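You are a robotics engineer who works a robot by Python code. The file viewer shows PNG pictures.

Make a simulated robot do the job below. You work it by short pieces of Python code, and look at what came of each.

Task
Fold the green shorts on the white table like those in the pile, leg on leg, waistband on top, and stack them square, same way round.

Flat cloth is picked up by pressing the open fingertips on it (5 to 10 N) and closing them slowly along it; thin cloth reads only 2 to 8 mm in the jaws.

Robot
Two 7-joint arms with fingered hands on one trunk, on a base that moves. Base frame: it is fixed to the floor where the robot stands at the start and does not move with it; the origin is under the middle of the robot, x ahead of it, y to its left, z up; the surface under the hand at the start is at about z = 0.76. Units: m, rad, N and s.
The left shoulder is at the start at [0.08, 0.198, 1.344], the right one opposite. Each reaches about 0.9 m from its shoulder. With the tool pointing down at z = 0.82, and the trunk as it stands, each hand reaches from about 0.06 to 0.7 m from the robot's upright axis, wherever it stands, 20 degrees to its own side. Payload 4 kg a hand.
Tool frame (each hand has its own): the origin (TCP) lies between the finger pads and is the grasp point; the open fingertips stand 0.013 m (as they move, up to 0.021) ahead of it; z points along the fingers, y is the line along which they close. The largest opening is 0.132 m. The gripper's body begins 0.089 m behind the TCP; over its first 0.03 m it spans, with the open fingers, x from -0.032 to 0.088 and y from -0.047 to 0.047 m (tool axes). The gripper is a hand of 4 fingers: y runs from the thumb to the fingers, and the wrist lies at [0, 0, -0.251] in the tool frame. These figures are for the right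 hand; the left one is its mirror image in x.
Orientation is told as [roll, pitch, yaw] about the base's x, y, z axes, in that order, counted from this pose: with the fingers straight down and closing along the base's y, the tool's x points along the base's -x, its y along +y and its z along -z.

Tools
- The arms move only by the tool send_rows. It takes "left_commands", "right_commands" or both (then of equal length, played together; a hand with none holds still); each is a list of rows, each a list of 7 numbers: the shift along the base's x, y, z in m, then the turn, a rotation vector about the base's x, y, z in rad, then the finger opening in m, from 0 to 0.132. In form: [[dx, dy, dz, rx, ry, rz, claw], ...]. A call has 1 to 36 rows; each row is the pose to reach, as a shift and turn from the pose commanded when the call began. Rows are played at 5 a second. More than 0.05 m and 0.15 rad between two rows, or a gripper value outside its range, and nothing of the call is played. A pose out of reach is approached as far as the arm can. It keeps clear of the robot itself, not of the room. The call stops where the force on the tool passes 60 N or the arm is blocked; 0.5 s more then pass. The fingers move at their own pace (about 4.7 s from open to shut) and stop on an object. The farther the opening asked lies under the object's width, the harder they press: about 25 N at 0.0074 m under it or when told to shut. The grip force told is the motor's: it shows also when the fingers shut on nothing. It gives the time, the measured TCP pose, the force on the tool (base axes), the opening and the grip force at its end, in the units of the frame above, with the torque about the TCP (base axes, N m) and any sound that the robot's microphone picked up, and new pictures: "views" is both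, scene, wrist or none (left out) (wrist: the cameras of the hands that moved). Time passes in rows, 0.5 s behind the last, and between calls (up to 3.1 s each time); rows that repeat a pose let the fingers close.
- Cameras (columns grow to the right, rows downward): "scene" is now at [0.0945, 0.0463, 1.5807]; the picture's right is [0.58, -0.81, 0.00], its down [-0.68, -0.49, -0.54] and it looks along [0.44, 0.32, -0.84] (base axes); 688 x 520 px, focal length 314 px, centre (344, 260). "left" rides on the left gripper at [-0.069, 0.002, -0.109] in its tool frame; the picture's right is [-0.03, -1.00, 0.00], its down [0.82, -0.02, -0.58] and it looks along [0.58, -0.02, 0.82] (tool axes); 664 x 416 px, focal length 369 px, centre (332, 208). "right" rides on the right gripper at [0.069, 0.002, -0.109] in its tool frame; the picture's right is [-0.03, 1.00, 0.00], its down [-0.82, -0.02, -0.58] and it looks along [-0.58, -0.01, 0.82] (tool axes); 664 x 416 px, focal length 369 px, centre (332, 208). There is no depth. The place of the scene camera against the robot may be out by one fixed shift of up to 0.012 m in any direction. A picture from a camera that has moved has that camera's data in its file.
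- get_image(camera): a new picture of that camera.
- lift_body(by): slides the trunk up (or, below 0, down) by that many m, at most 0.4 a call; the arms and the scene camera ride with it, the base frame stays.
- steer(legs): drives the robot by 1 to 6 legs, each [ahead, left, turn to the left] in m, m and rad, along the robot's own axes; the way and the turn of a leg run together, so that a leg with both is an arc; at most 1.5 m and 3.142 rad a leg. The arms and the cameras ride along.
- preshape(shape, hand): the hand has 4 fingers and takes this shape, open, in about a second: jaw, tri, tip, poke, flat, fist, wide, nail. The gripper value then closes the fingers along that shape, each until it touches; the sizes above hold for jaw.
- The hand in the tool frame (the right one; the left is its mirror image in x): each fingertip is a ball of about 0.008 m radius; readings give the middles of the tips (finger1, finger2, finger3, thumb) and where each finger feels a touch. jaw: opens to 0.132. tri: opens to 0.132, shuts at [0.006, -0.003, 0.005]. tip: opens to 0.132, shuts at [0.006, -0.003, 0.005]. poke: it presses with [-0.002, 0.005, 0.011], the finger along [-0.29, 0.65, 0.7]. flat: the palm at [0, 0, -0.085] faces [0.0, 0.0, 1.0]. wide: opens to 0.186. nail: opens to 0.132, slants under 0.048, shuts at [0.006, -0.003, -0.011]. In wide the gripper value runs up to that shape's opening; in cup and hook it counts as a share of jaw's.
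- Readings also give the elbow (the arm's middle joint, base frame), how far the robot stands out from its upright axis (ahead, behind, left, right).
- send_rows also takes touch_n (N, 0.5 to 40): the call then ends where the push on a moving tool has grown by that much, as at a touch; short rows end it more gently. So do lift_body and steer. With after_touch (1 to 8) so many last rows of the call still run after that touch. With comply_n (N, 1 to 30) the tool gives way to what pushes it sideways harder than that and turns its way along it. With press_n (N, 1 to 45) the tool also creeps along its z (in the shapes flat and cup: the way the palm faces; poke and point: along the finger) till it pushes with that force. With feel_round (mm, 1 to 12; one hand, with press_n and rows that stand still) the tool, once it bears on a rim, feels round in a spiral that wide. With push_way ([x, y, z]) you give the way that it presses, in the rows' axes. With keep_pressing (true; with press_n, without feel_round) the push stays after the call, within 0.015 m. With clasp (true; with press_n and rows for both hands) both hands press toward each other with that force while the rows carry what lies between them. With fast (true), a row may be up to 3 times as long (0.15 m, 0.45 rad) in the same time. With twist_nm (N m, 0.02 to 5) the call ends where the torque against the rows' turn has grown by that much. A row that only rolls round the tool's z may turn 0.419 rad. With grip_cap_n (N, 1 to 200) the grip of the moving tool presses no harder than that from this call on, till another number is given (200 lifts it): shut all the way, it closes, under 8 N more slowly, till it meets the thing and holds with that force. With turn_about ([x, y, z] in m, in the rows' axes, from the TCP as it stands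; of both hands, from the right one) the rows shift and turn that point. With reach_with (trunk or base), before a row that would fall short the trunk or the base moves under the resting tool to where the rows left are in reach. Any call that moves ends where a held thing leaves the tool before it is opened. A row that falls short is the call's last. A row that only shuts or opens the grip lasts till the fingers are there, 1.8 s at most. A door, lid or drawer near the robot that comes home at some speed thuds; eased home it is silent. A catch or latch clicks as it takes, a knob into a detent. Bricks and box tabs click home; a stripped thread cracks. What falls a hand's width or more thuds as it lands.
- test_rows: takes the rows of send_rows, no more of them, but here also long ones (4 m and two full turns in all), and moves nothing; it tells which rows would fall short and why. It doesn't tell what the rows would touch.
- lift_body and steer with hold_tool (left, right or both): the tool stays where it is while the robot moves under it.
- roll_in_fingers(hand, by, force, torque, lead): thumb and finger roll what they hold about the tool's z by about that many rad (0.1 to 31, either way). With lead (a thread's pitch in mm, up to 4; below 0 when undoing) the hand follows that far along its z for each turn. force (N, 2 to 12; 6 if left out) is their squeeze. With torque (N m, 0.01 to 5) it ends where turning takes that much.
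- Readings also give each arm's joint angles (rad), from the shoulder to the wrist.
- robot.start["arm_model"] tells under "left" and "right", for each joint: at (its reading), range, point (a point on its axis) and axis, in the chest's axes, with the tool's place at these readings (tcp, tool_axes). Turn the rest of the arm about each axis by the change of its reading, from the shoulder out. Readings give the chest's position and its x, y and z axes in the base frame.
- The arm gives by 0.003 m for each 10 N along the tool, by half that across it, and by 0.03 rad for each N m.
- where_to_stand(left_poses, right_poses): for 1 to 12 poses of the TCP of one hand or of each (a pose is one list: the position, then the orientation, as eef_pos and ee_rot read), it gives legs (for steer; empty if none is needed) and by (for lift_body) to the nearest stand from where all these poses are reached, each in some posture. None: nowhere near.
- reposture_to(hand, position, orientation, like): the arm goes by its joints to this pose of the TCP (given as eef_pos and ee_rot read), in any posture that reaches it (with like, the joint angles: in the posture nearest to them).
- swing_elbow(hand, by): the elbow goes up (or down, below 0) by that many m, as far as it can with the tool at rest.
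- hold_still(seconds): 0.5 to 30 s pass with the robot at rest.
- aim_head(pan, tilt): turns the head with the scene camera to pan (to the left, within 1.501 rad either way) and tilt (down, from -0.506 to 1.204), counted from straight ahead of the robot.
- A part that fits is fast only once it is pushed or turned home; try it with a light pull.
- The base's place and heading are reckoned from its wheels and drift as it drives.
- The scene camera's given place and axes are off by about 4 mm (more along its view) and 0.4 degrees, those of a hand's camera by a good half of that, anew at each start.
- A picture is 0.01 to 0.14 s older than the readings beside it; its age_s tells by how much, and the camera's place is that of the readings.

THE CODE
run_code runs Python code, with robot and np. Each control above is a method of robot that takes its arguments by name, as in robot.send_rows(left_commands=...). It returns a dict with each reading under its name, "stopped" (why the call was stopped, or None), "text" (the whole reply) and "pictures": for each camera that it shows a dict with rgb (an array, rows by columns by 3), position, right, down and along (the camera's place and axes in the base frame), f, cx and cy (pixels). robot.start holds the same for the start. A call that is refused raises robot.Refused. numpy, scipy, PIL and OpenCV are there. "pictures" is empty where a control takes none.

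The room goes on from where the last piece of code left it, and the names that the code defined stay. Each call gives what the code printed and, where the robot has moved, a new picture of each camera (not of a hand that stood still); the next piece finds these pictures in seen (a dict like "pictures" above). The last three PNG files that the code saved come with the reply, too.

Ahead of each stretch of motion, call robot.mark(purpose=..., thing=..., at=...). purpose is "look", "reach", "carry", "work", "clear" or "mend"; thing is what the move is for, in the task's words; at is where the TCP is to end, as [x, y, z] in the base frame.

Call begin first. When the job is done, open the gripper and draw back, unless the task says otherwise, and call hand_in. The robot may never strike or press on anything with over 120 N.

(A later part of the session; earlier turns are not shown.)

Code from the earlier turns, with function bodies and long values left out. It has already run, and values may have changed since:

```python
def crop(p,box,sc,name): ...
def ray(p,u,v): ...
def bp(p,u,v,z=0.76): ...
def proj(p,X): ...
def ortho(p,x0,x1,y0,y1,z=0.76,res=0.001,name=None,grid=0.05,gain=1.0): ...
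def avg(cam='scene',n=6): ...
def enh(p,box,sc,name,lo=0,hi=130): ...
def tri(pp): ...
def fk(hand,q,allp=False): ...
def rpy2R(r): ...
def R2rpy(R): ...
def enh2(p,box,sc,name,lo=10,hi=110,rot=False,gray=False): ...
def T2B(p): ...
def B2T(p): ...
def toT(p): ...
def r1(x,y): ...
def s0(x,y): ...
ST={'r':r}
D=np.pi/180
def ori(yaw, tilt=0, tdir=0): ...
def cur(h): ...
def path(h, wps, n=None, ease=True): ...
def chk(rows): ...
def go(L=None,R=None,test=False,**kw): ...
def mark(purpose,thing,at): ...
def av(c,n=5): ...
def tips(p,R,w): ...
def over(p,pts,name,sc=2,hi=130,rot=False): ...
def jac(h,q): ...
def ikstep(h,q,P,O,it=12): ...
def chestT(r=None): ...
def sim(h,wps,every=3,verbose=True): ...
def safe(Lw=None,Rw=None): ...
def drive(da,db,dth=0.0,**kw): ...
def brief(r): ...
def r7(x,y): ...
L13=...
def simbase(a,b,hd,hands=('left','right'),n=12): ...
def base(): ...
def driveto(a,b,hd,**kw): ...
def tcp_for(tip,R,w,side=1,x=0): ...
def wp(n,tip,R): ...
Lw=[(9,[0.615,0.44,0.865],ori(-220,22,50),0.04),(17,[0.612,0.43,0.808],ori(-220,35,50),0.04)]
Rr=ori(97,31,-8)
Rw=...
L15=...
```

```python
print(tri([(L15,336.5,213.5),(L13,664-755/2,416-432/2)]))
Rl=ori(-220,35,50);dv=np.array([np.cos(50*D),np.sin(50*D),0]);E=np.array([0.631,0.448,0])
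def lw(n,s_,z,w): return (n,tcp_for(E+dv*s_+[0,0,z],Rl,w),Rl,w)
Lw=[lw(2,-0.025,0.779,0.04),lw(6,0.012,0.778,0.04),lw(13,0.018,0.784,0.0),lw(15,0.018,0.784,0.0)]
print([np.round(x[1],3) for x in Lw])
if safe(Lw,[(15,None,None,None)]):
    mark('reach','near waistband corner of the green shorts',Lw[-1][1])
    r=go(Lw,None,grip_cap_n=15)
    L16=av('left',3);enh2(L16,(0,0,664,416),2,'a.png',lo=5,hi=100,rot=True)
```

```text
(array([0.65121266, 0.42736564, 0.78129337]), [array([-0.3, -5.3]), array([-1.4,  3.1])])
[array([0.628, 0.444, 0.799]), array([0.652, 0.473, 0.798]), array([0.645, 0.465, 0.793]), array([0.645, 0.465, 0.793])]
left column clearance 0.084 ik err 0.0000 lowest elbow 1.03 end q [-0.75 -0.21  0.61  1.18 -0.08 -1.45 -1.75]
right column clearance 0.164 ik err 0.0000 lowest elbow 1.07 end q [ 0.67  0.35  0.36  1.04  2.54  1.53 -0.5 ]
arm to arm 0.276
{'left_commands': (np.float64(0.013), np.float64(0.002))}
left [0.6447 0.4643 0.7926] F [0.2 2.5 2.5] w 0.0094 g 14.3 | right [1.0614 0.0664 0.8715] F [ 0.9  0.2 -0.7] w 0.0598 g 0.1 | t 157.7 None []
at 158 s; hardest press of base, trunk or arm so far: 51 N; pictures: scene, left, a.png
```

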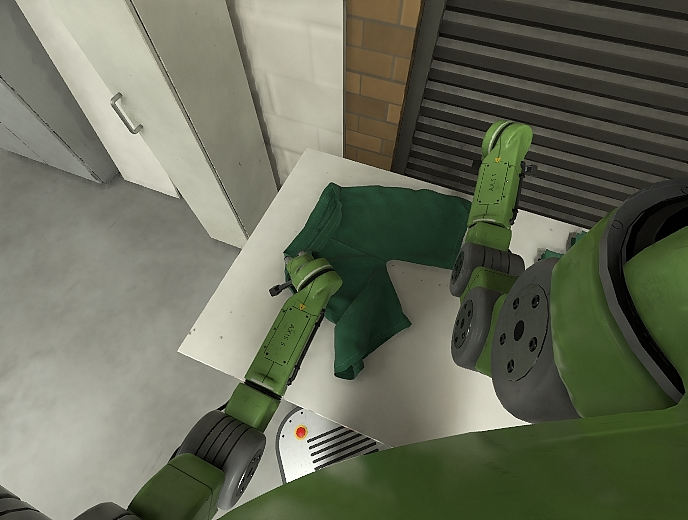

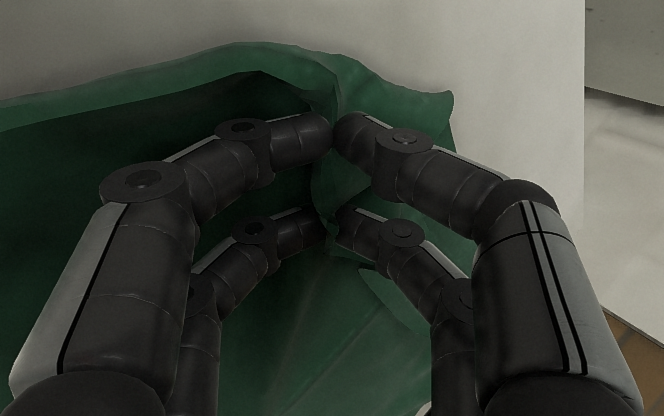

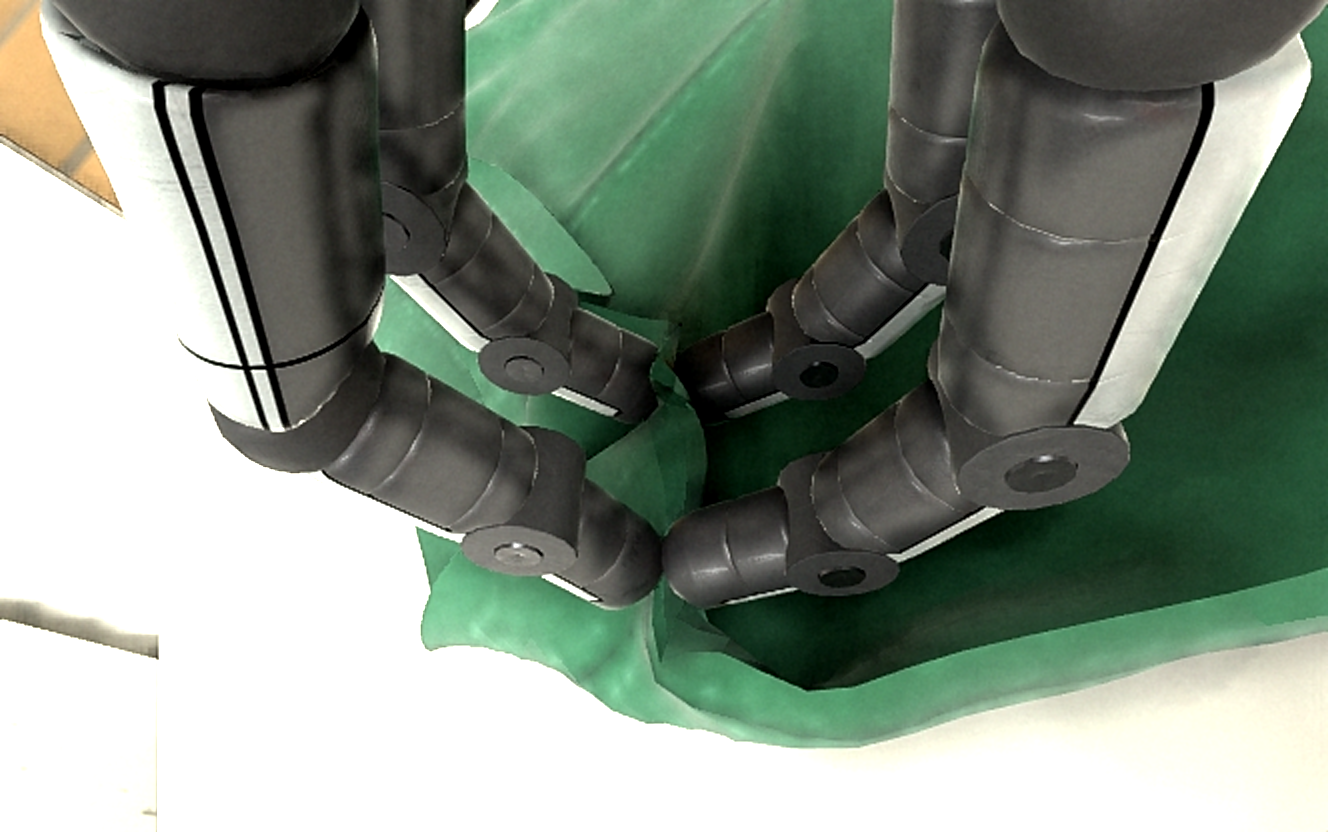

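```python
Lw=[(4,[0.632,0.475,0.835],ori(-220,28,50),None),(8,[0.60,0.52,0.835],ori(-222,15,30),None),(13,[0.57,0.55,0.80],ori(-225,8,-20),None)]
Rw=[(16,[0.86,0.30,0.90],ori(25,15,50),0.04)]
if safe(Lw,Rw):
    mark('work','near waistband corner of the green shorts',Lw[-1][1])
    r=go(Lw,Rw)
    S17,L17,R17=av('scene',4),av('left',3),av('right',4)
    enh2(L17,(0,0,664,416),2,'a.png',lo=5,hi=100,rot=True)
    ortho(S17,0.4,1.12,0.0,0.62,z=0.775,res=0.0006,name='c.png',gain=2.3)
```

```text
left column clearance 0.079 ik err 0.0000 lowest elbow 1.03 end q [-0.22 -0.16  0.78  1.06  0.74 -1.94 -2.23]
right column clearance 0.125 ik err 0.0000 lowest elbow 1.04 end q [0.28 0.04 0.51 1.48 2.45 2.24 0.82]
arm to arm 0.294
{'left_commands': (np.float64(0.016), np.float64(0.071)), 'right_commands': (np.float64(0.026), np.float64(0.12))}
left [0.5701 0.5505 0.8007] F [0.6 2.  1.4] w 0.0 g 7.8 | right [0.8811 0.2759 0.8975] F [ 1.1 -1.3 -0.2] w 0.0416 g 0.0 | t 161.0 stopped in row 14 (left hand): the held thing left the tool; the commanded pose is now the measured one ['stopped in row 14 (left hand): the held thing left the tool; the commanded pose is now the measured one']
at 165 s; hardest press of base, trunk or arm so far: 51 N; pictures: scene, right, left, a.png, c.png
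```

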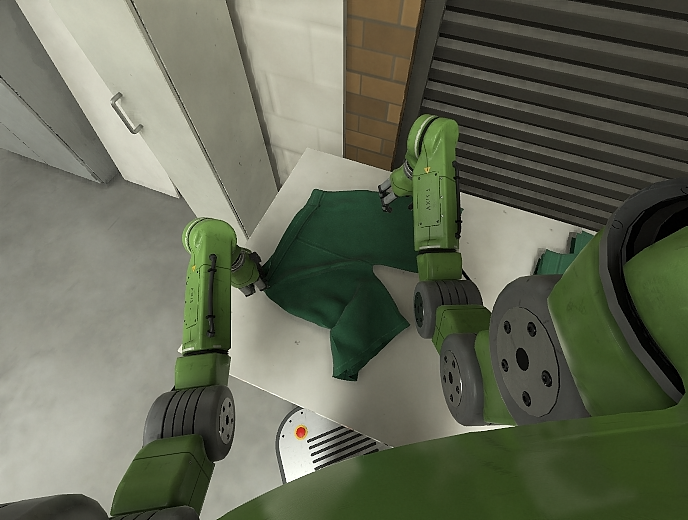

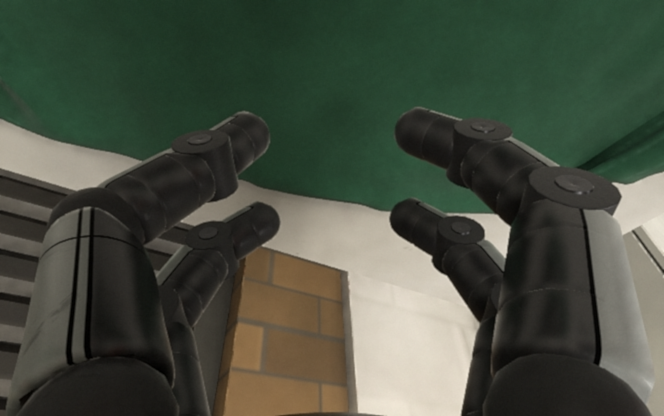

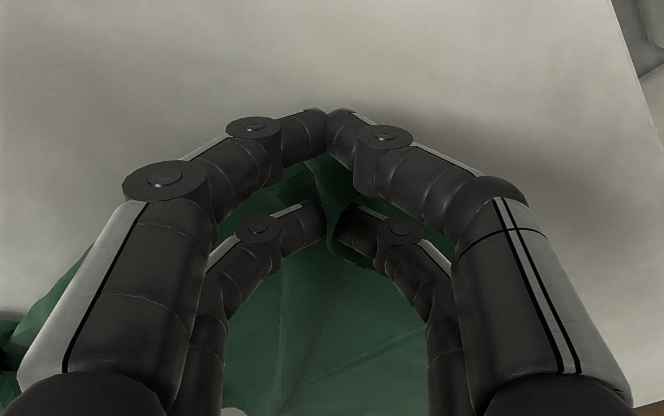

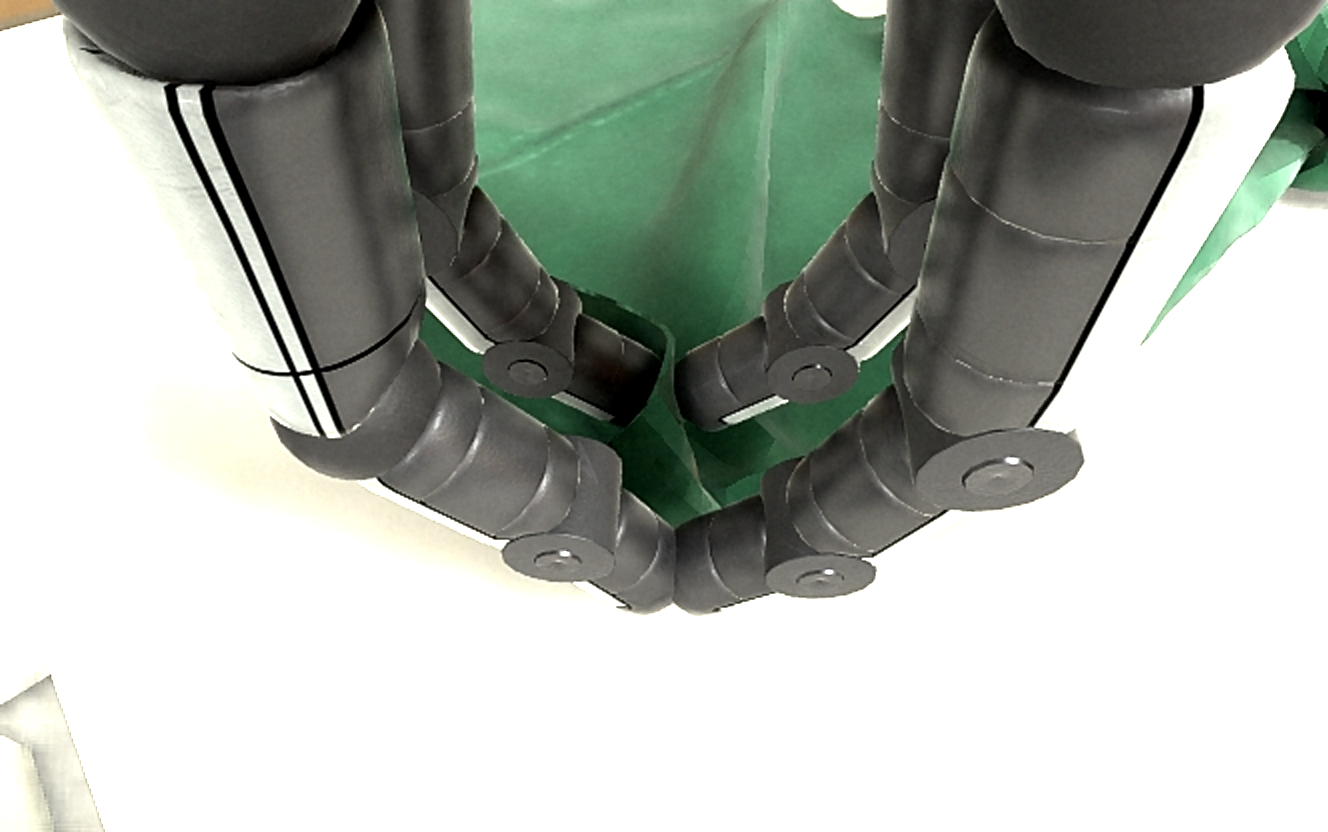

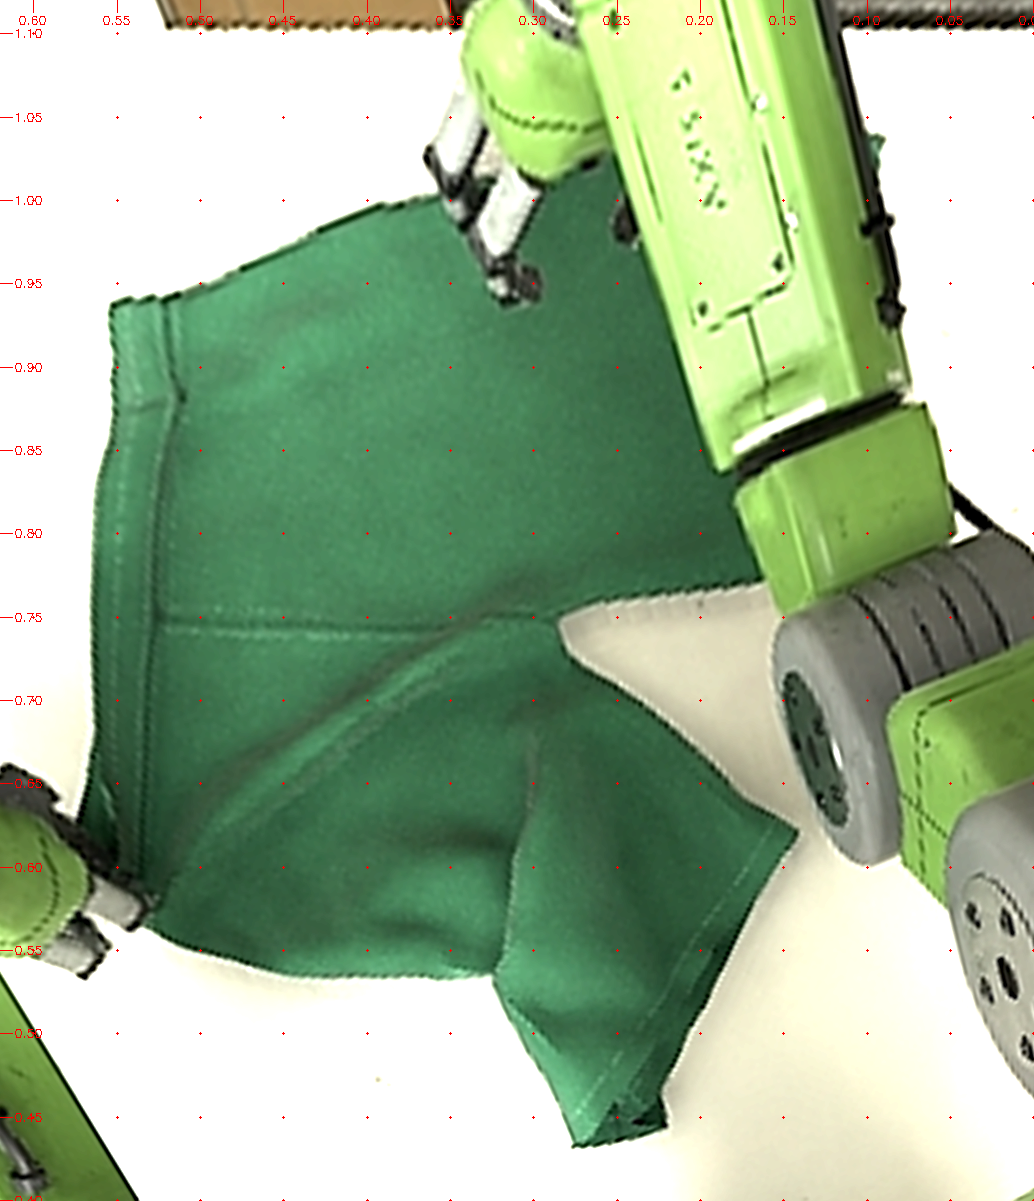

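```python
mark('clear','near waistband corner of the green shorts',[0.55,0.57,0.88])
Lw=[(4,[0.568,0.553,0.795],None,0.03),(9,[0.545,0.58,0.86],ori(-225,4,0),0.04),(18,[0.49,0.66,0.90],ori(-228,0),0.04)]
Rw=[(18,[0.62,0.35,0.91],ori(100,6,220),0.04)]
if safe(Lw,Rw):
    r=go(Lw,Rw)
    mark('reach','near hem corner of the green shorts',[0.44,0.19,0.91])
    r=driveto(0.04,0.30,0)
    r=robot.aim_head(pan=0.0,tilt=1.08);ST['r']=r
    S18,L18,R18=av('scene',4),av('left',4),av('right',6)
    enh2(L18,(0,0,664,416),2,'a.png',lo=5,hi=100,rot=True)
    enh2(R18,(0,0,664,416),2,'b.png',lo=5,hi=110,rot=True)
    ortho(S18,0.33,1.12,0.0,0.62,z=0.775,res=0.0007,name='c.png',gain=2.3)
```

```text
left column clearance 0.084 ik err 0.0000 lowest elbow 1.05 end q [ 0.04 -0.15  1.04  1.01  0.93 -2.43 -2.24]
right column clearance 0.043 ik err 0.0000 lowest elbow 1.04 end q [-0.26 -0.49  1.21  1.23  1.93  2.81 -0.42]
arm to arm 0.315
{'left_commands': (np.float64(0.018), np.float64(0.02)), 'right_commands': (np.float64(0.02), np.float64(0.095))}
left [0.4906 0.6598 0.9003] F [-0.1 -0.3  0.3] w 0.0398 g 0.1 | right [0.6207 0.3498 0.9096] F [-0.5  0.2 -0.7] w 0.0403 g 0.1 | t 170.4 None []
left [0.548  0.5192 0.9005] F [ 1.4  1.  -0.1] w 0.0398 g 0.1 | right [0.4425 0.2    0.9102] F [-0.6  0.1 -1.1] w 0.0403 g 0.0 | t 173.2 None []
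[0.043 0.302 1.031]
at 174 s; hardest press of base, trunk or arm so far: 51 N; pictures: scene, right, left, a.png, b.png, c.png
```

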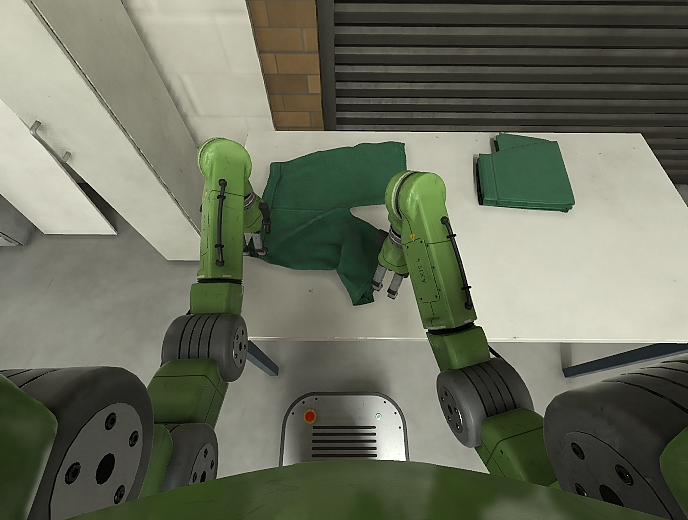

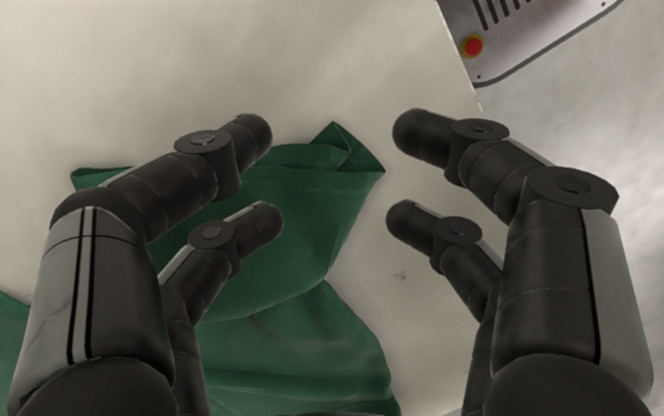

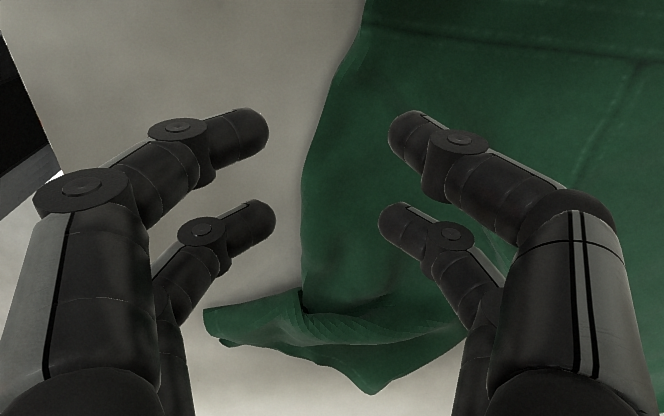

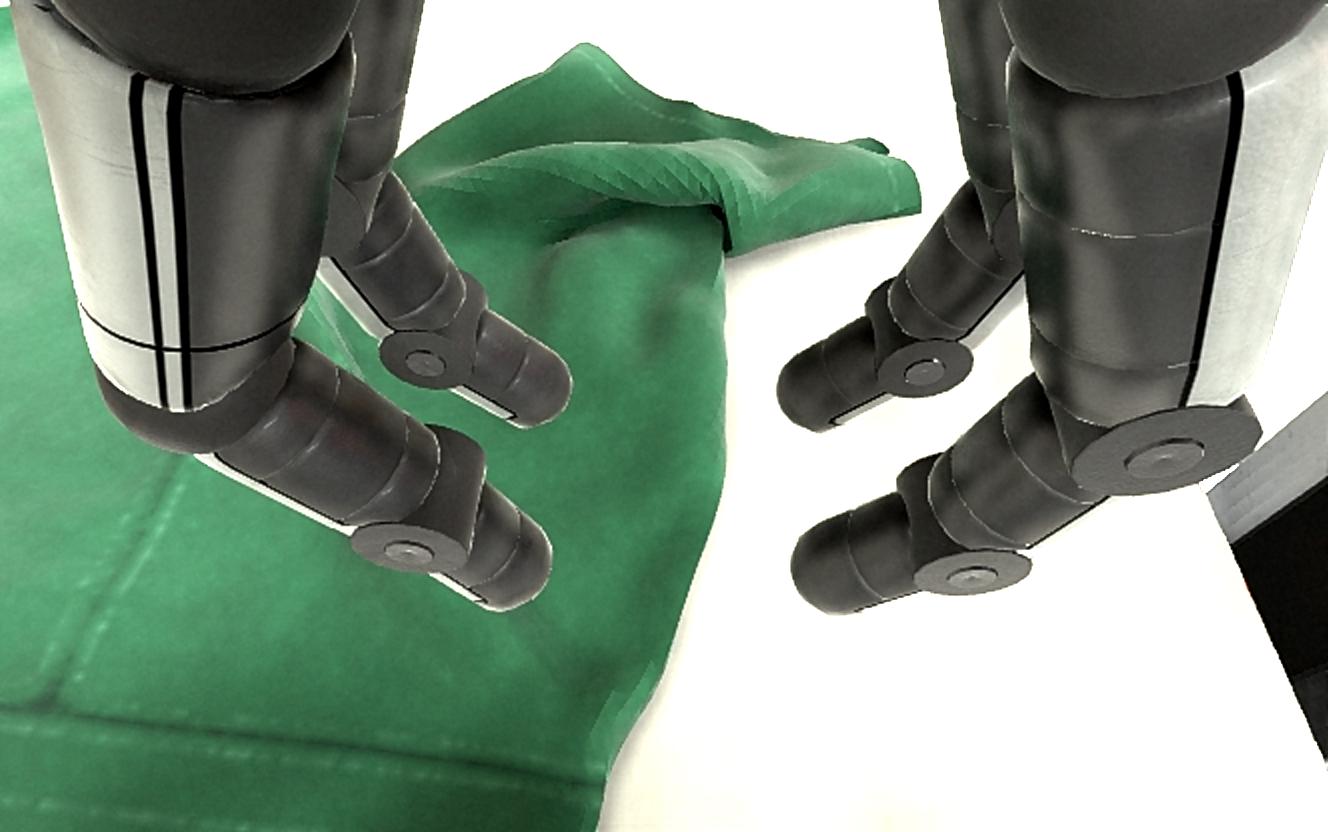

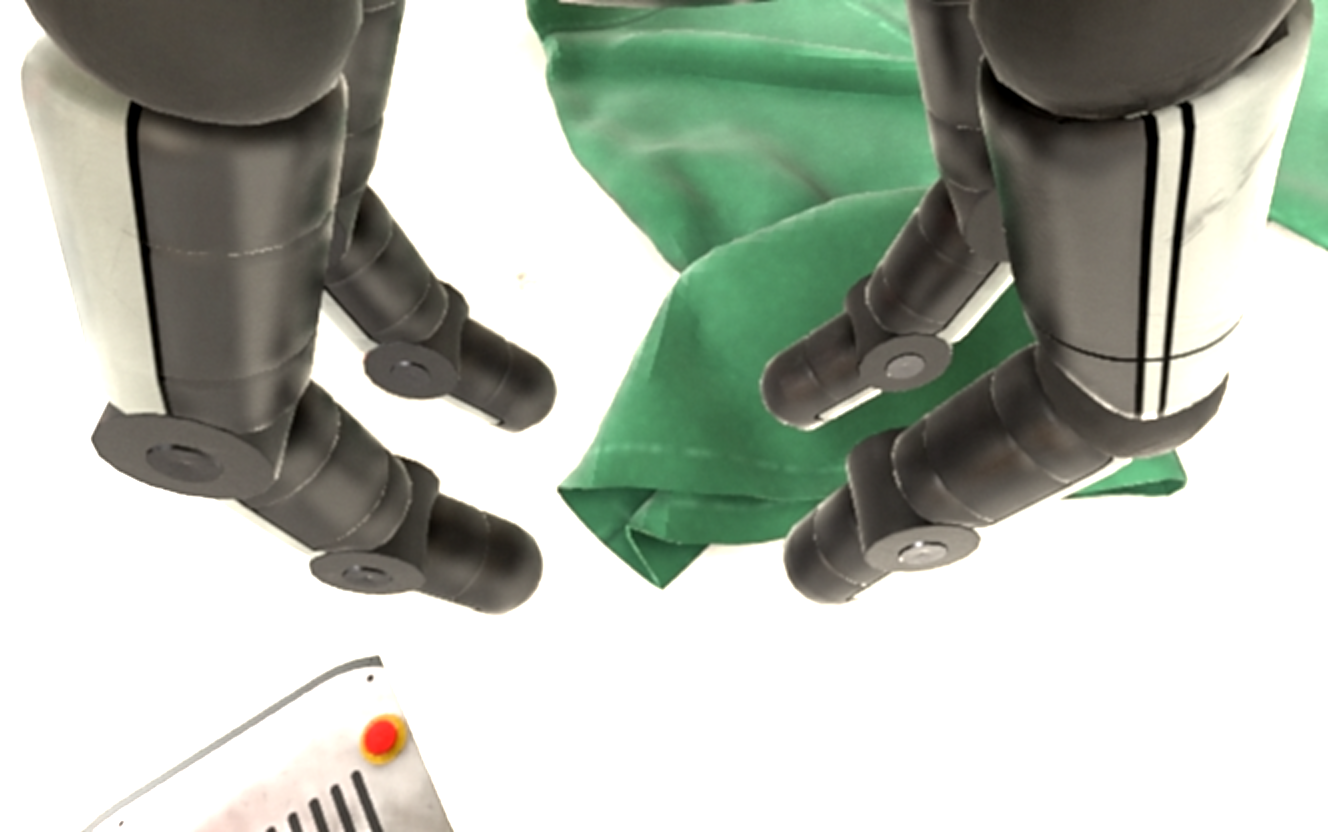

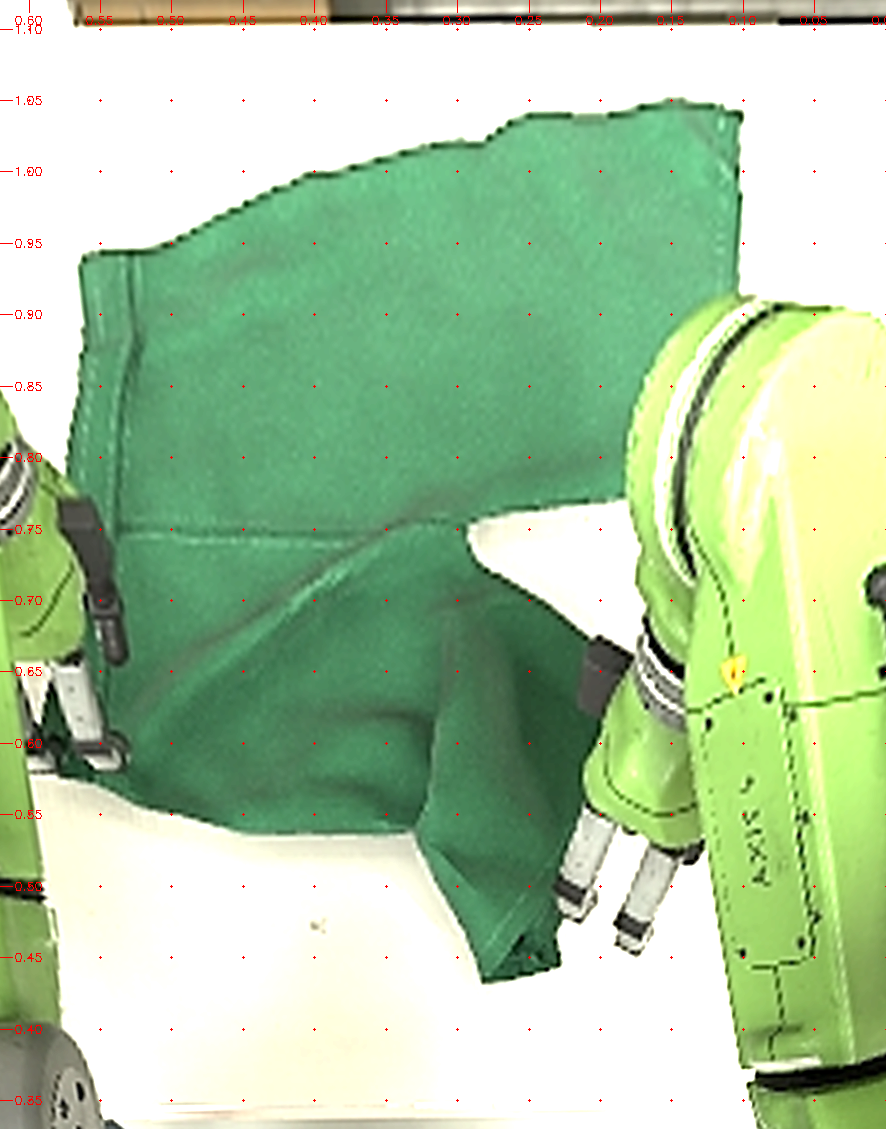

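```python
R18=av('right',16)
enh2(R18,(260,105,400,215),9,'b.png',lo=15,hi=100,rot=True)
enh2(av('left',8),(190,270,330,380),9,'a.png',lo=10,hi=90,rot=True)
S18=av('scene',8)
print('fold tip',tri([(R18,384.5,171.5),(S18,354,304.5),(L18,204,310)]))
print('low tip',tri([(R18,333.5,121.5),(S18,373.5,301.5)]))
print('inner',tri([(R18,72,174),(L18,372,394)]))
```

```text
fold tip (array([0.43345305, 0.28349742, 0.76751011]), [array([-2.5, -1.5]), array([-1.5,  1. ]), array([1.4, 3.1])])
low tip (array([0.44355918, 0.22745215, 0.77265386]), [array([-0.1,  0.2]), array([0. , 0.1])])
inner (array([0.61347152, 0.15468876, 0.77730981]), [array([-0.4,  0.2]), array([-0.1, -0.2])])
at 174 s; hardest press of base, trunk or arm so far: 51 N; pictures: b.png, a.png
```

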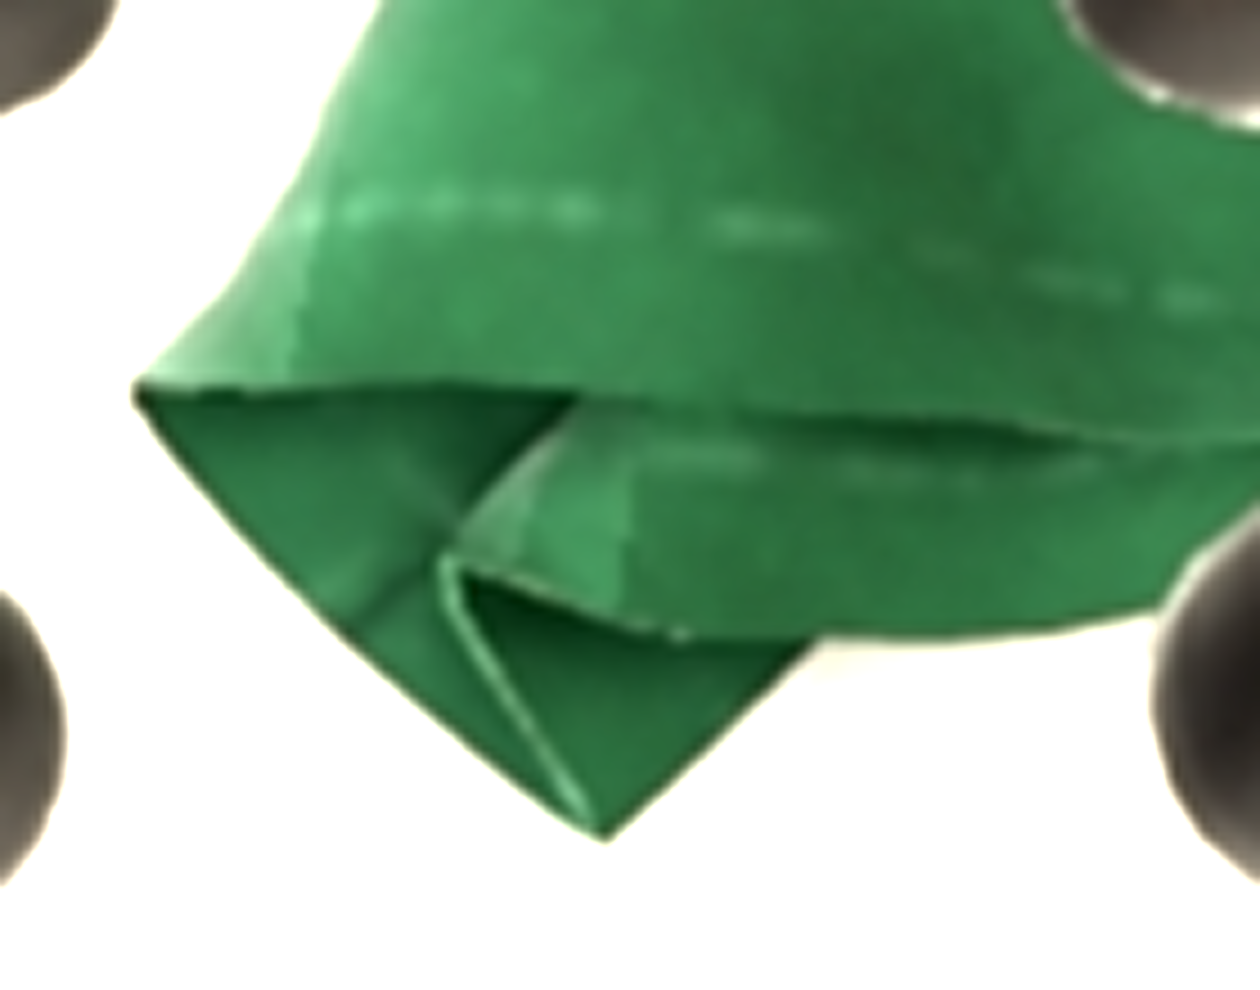

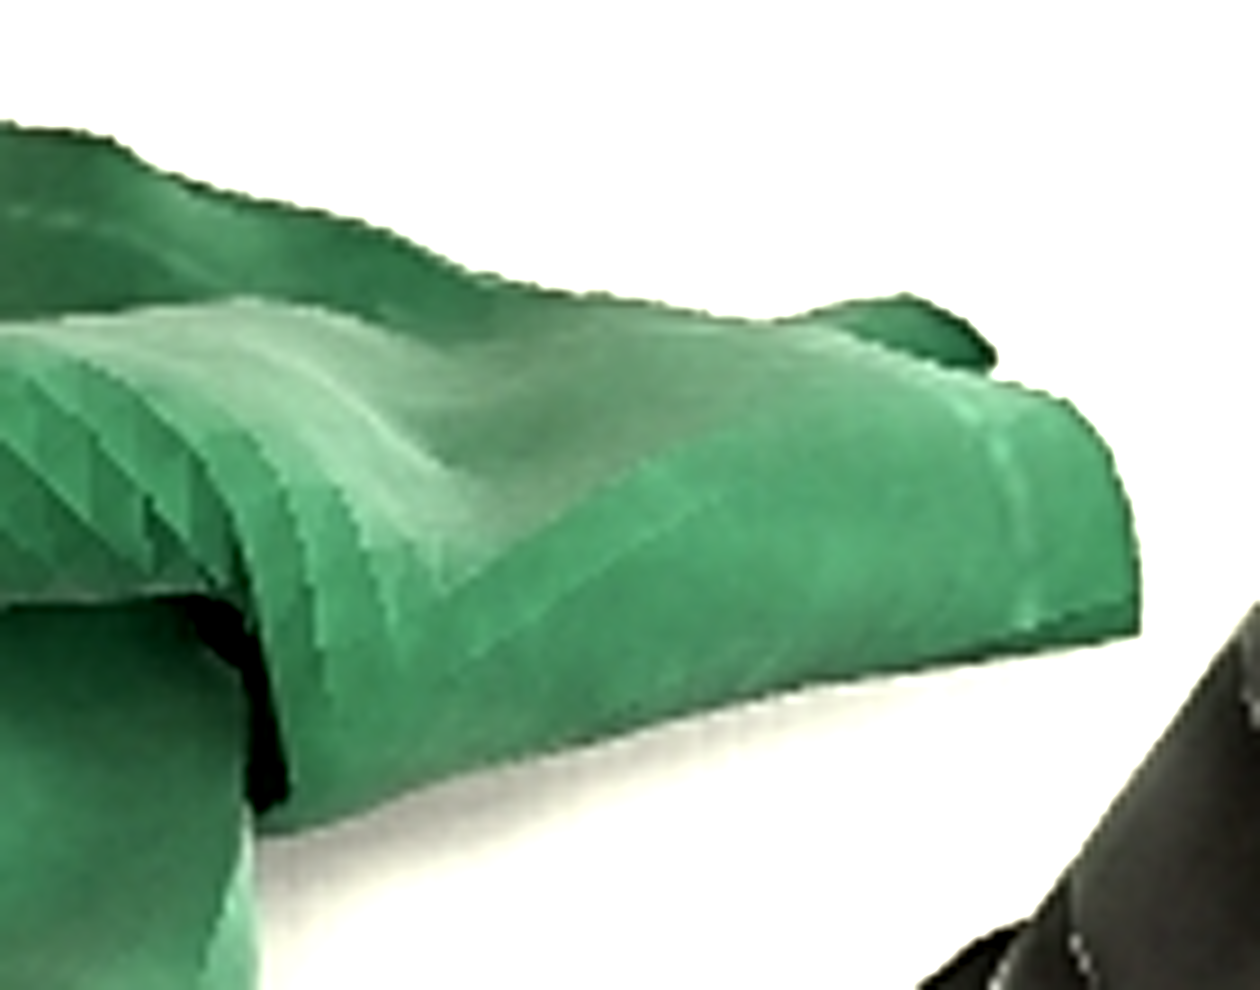

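```python
L18=av('left',4)
ortho(L18,0.48,0.72,0.36,0.6,z=0.768,res=0.0003,name='a.png',gain=2.8,grid=0.02)
ortho(R18,0.38,0.62,0.14,0.38,z=0.772,res=0.0003,name='b.png',gain=2.5,grid=0.02)
print(tri([(L18,301,292),(R18,324,279)]))
```

```text
(array([0.52756323, 0.33765413, 0.78394998]), [array([-3. , -1.2]), array([-3. ,  1.4])])
at 174 s; hardest press of base, trunk or arm so far: 51 N; pictures: a.png, b.png
```

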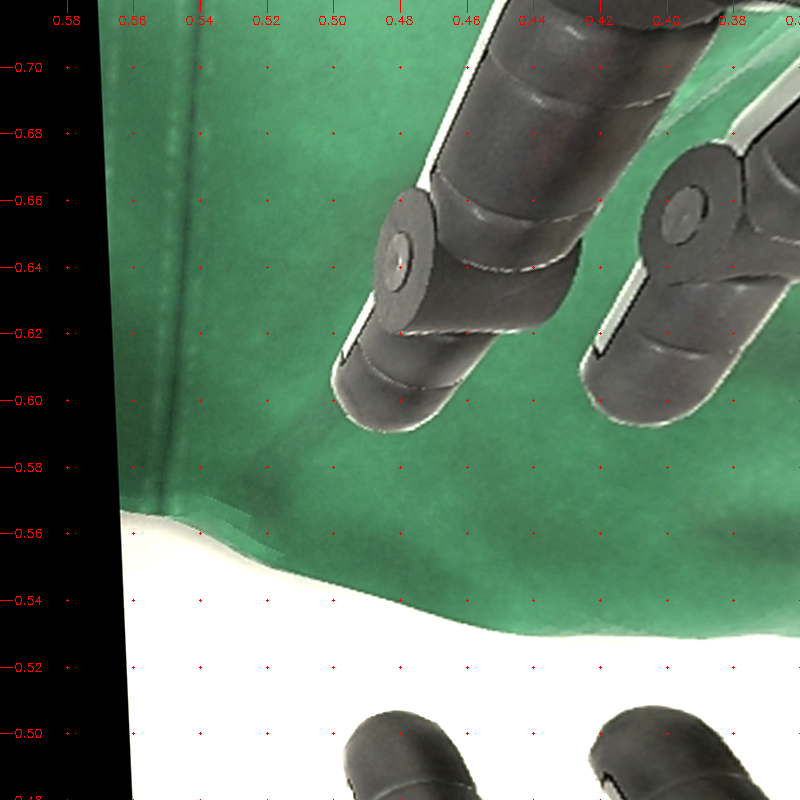

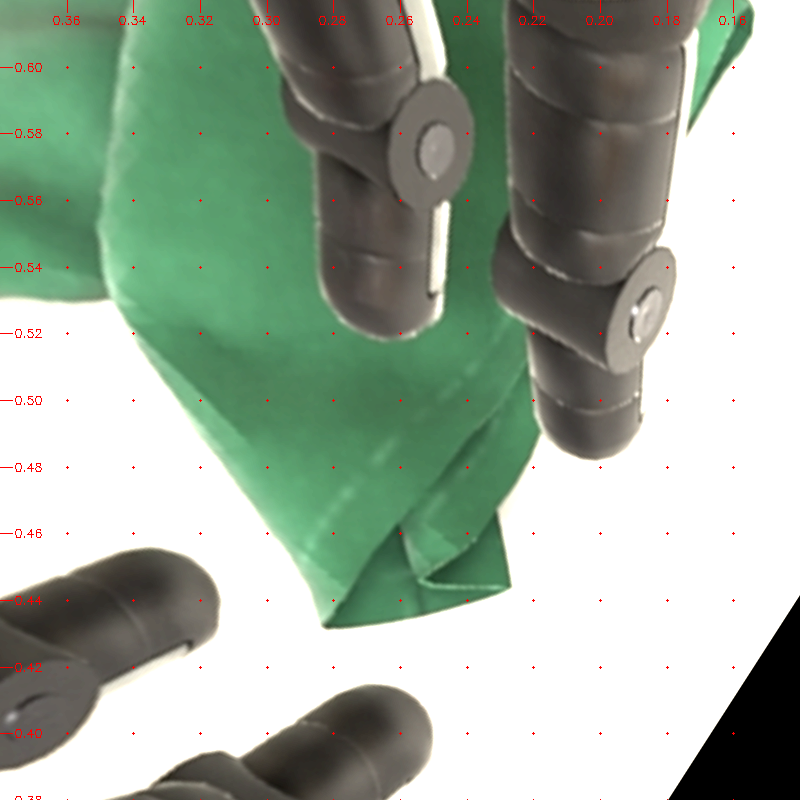

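```python
Lw=[(5,[0.583,0.538,0.84],ori(-286),0.035),(10,[0.586,0.54,0.787],ori(-287),0.035)]
Rw=[(6,[0.468,0.288,0.85],ori(36),0.035),(10,[0.473,0.294,0.79],ori(32),0.035)]
if safe(Lw,Rw):
    mark('reach','near waist and hem corners of the green shorts',Rw[-1][1])
    r=go(Lw,Rw,grip_cap_n=22)
    r=go([(6,None,None,None)],[(6,None,None,None)],press_n=5)
```

```text
left column clearance 0.101 ik err 0.0000 lowest elbow 1.06 end q [ 0.07  0.17  0.5   0.94  0.65 -1.97 -2.88]
right column clearance 0.048 ik err 0.0000 lowest elbow 1.02 end q [-0.49 -0.02  0.38  1.39  2.38  2.17  0.75]
arm to arm 0.236
{'left_commands': (np.float64(0.018), np.float64(0.079)), 'right_commands': (np.float64(0.023), np.float64(0.088))}
left [0.586  0.5402 0.7874] F [ 0.5  1.3 -0.4] w 0.0333 g 0.1 | right [0.4727 0.2942 0.7907] F [ 0.5 -0.4  0.5] w 0.0338 g 0.0 | t 176.9 None []
{'left_commands': (np.float64(0.0), np.float64(0.0)), 'right_commands': (np.float64(0.0), np.float64(0.0))}
left [0.5853 0.5405 0.7804] F [1.  0.7 0.9] w 0.0333 g 0.0 | right [0.4729 0.2943 0.785 ] F [-1.   0.2  0.6] w 0.0338 g 0.0 | t 178.5 None []
at 179 s; hardest press of base, trunk or arm so far: 51 N; pictures: scene, right, left
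```

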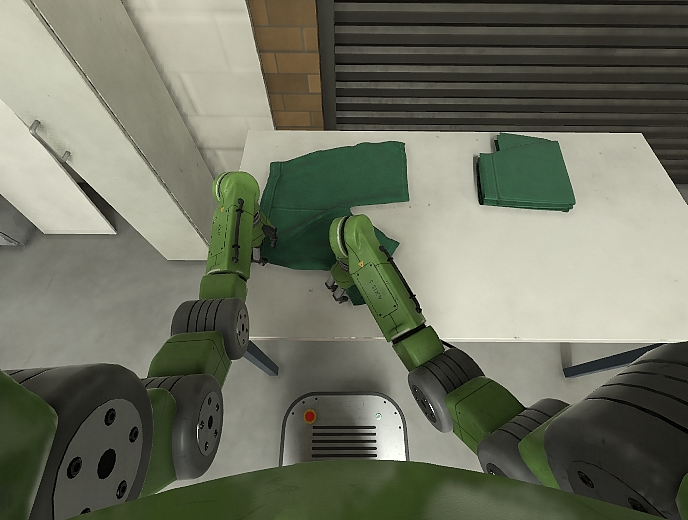

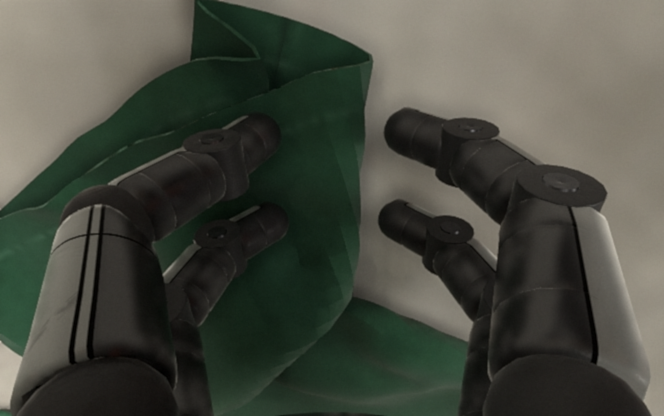

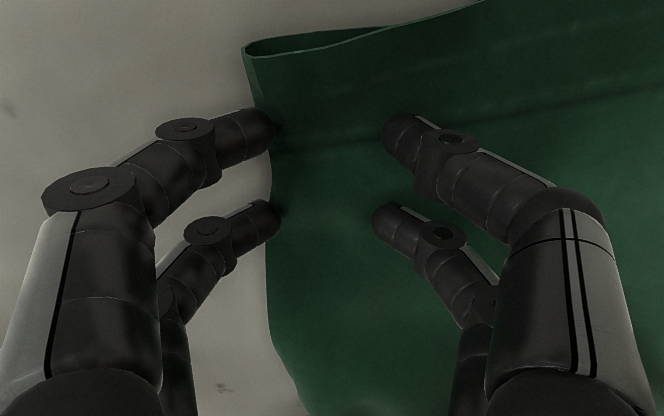

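```python
mark('work','near waist and hem corners of the green shorts',[0.473,0.294,0.778])
W=[(5,None,None,0.035),(12,None,None,0.0),(14,None,None,0.0)]
r=go(W,W,press_n=6)
enh2(av('left',3),(130,0,530,300),3,'a.png',lo=0,hi=90)
```

```text
{'left_commands': (np.float64(0.0), np.float64(0.0)), 'right_commands': (np.float64(0.0), np.float64(0.0))}
left [0.587  0.5405 0.7751] F [2.4 0.4 6.4] w 0.0117 g 22.2 | right [0.4735 0.2944 0.7737] F [ 0.  -1.3  5. ] w 0.0117 g 22.6 | t 183.8 None []
at 184 s; hardest press of base, trunk or arm so far: 51 N; pictures: scene, right, left, a.png
```

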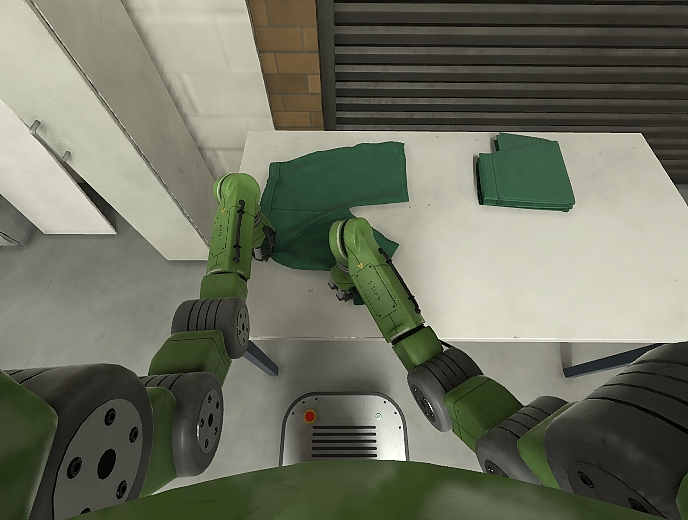

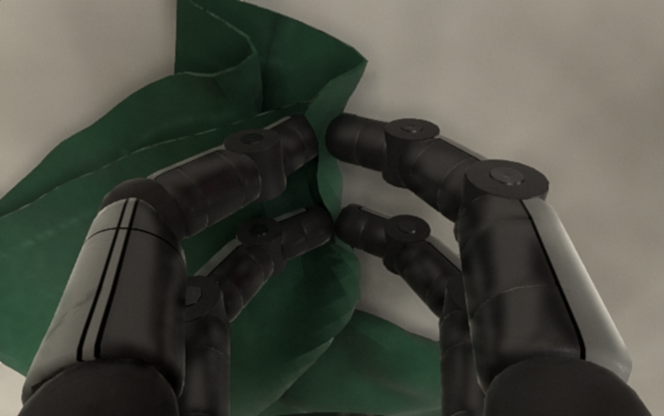

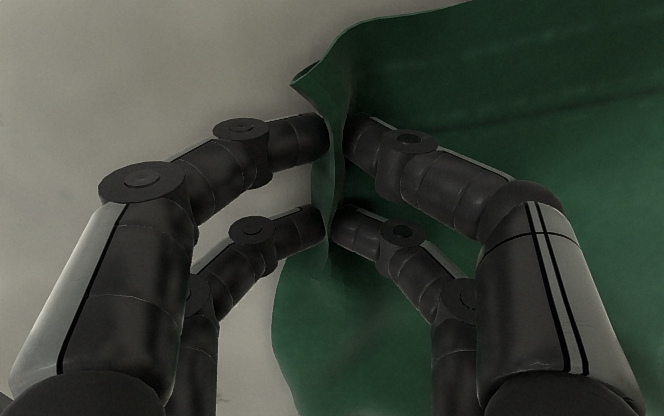

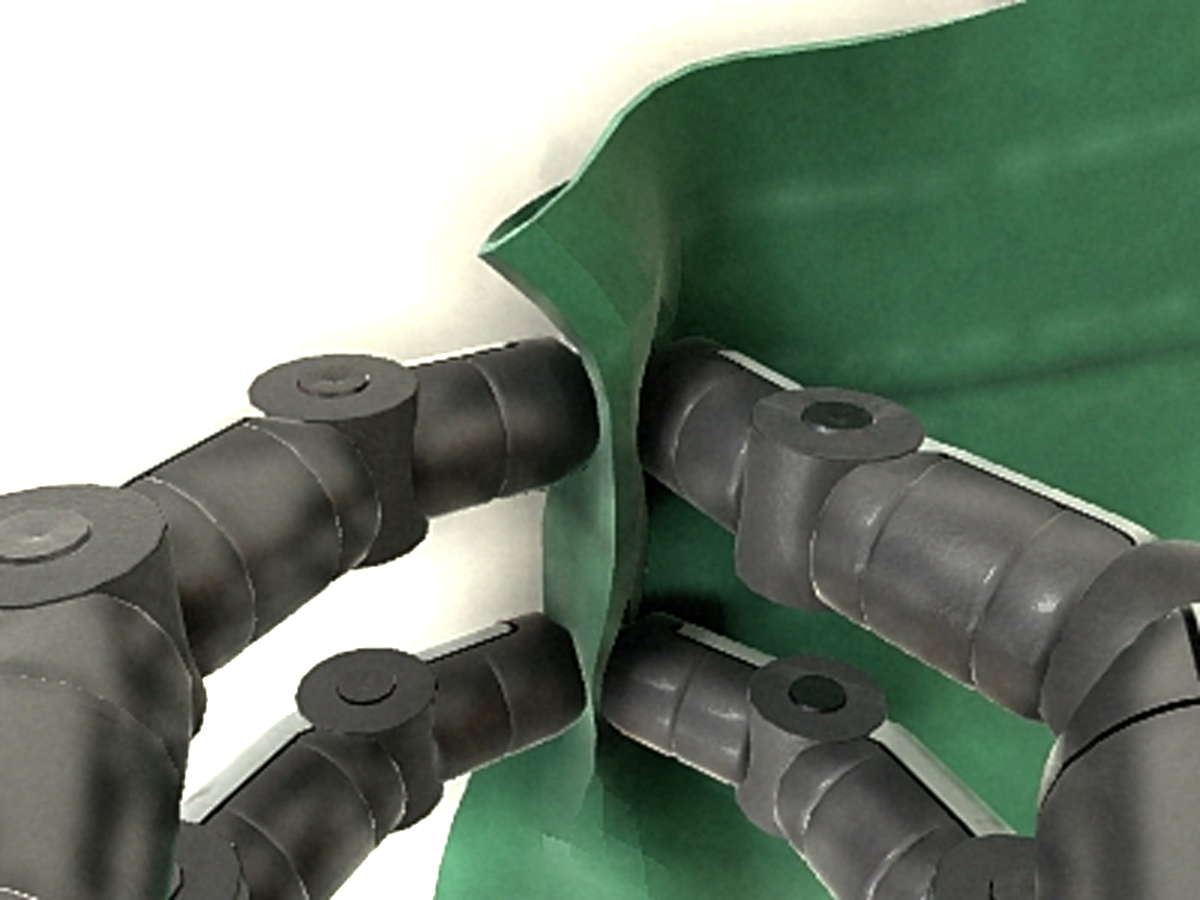

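```python
Lw=[(3,[0.585,0.54,0.80],ori(-284),None),(10,[0.575,0.535,0.825],ori(-281,4,180),None),(18,[0.51,0.515,0.815],ori(-279,10,180),None)]
Rw=[(3,[0.47,0.275,0.81],ori(38),None),(10,[0.47,0.178,0.84],ori(70,6,180),None),(18,[0.415,0.152,0.82],ori(80,14,180),None)]
if safe(Lw,Rw):
    mark('work','green shorts, spread the near leg',Rw[-1][1])
    r=go(Lw,Rw)
    S19=av('scene',5)
    ortho(S19,0.33,1.12,0.0,0.62,z=0.77,res=0.0007,name='c.png',gain=2.3)
else: sim('left',Lw);sim('right',Rw)
```

```text
left column clearance 0.105 ik err 0.0000 lowest elbow 1.06 end q [ 0.02 -0.08  0.83  0.92  0.86 -2.33 -2.47]
right column clearance 0.048 ik err 0.0000 lowest elbow 1.03 end q [-0.12 -0.44  0.99  1.16  2.15  2.55 -0.7 ]
arm to arm 0.238
{'left_commands': (np.float64(0.011), np.float64(0.021)), 'right_commands': (np.float64(0.017), np.float64(0.095))}
left [0.5087 0.5145 0.8126] F [ 2.  -0.2  0.3] w 0.0112 g 21.6 | right [0.414  0.1515 0.8173] F [ 0.6  1.1 -0.6] w 0.0114 g 22.1 | t 187.8 None []
at 188 s; hardest press of base, trunk or arm so far: 51 N; pictures: scene, right, left, c.png
```

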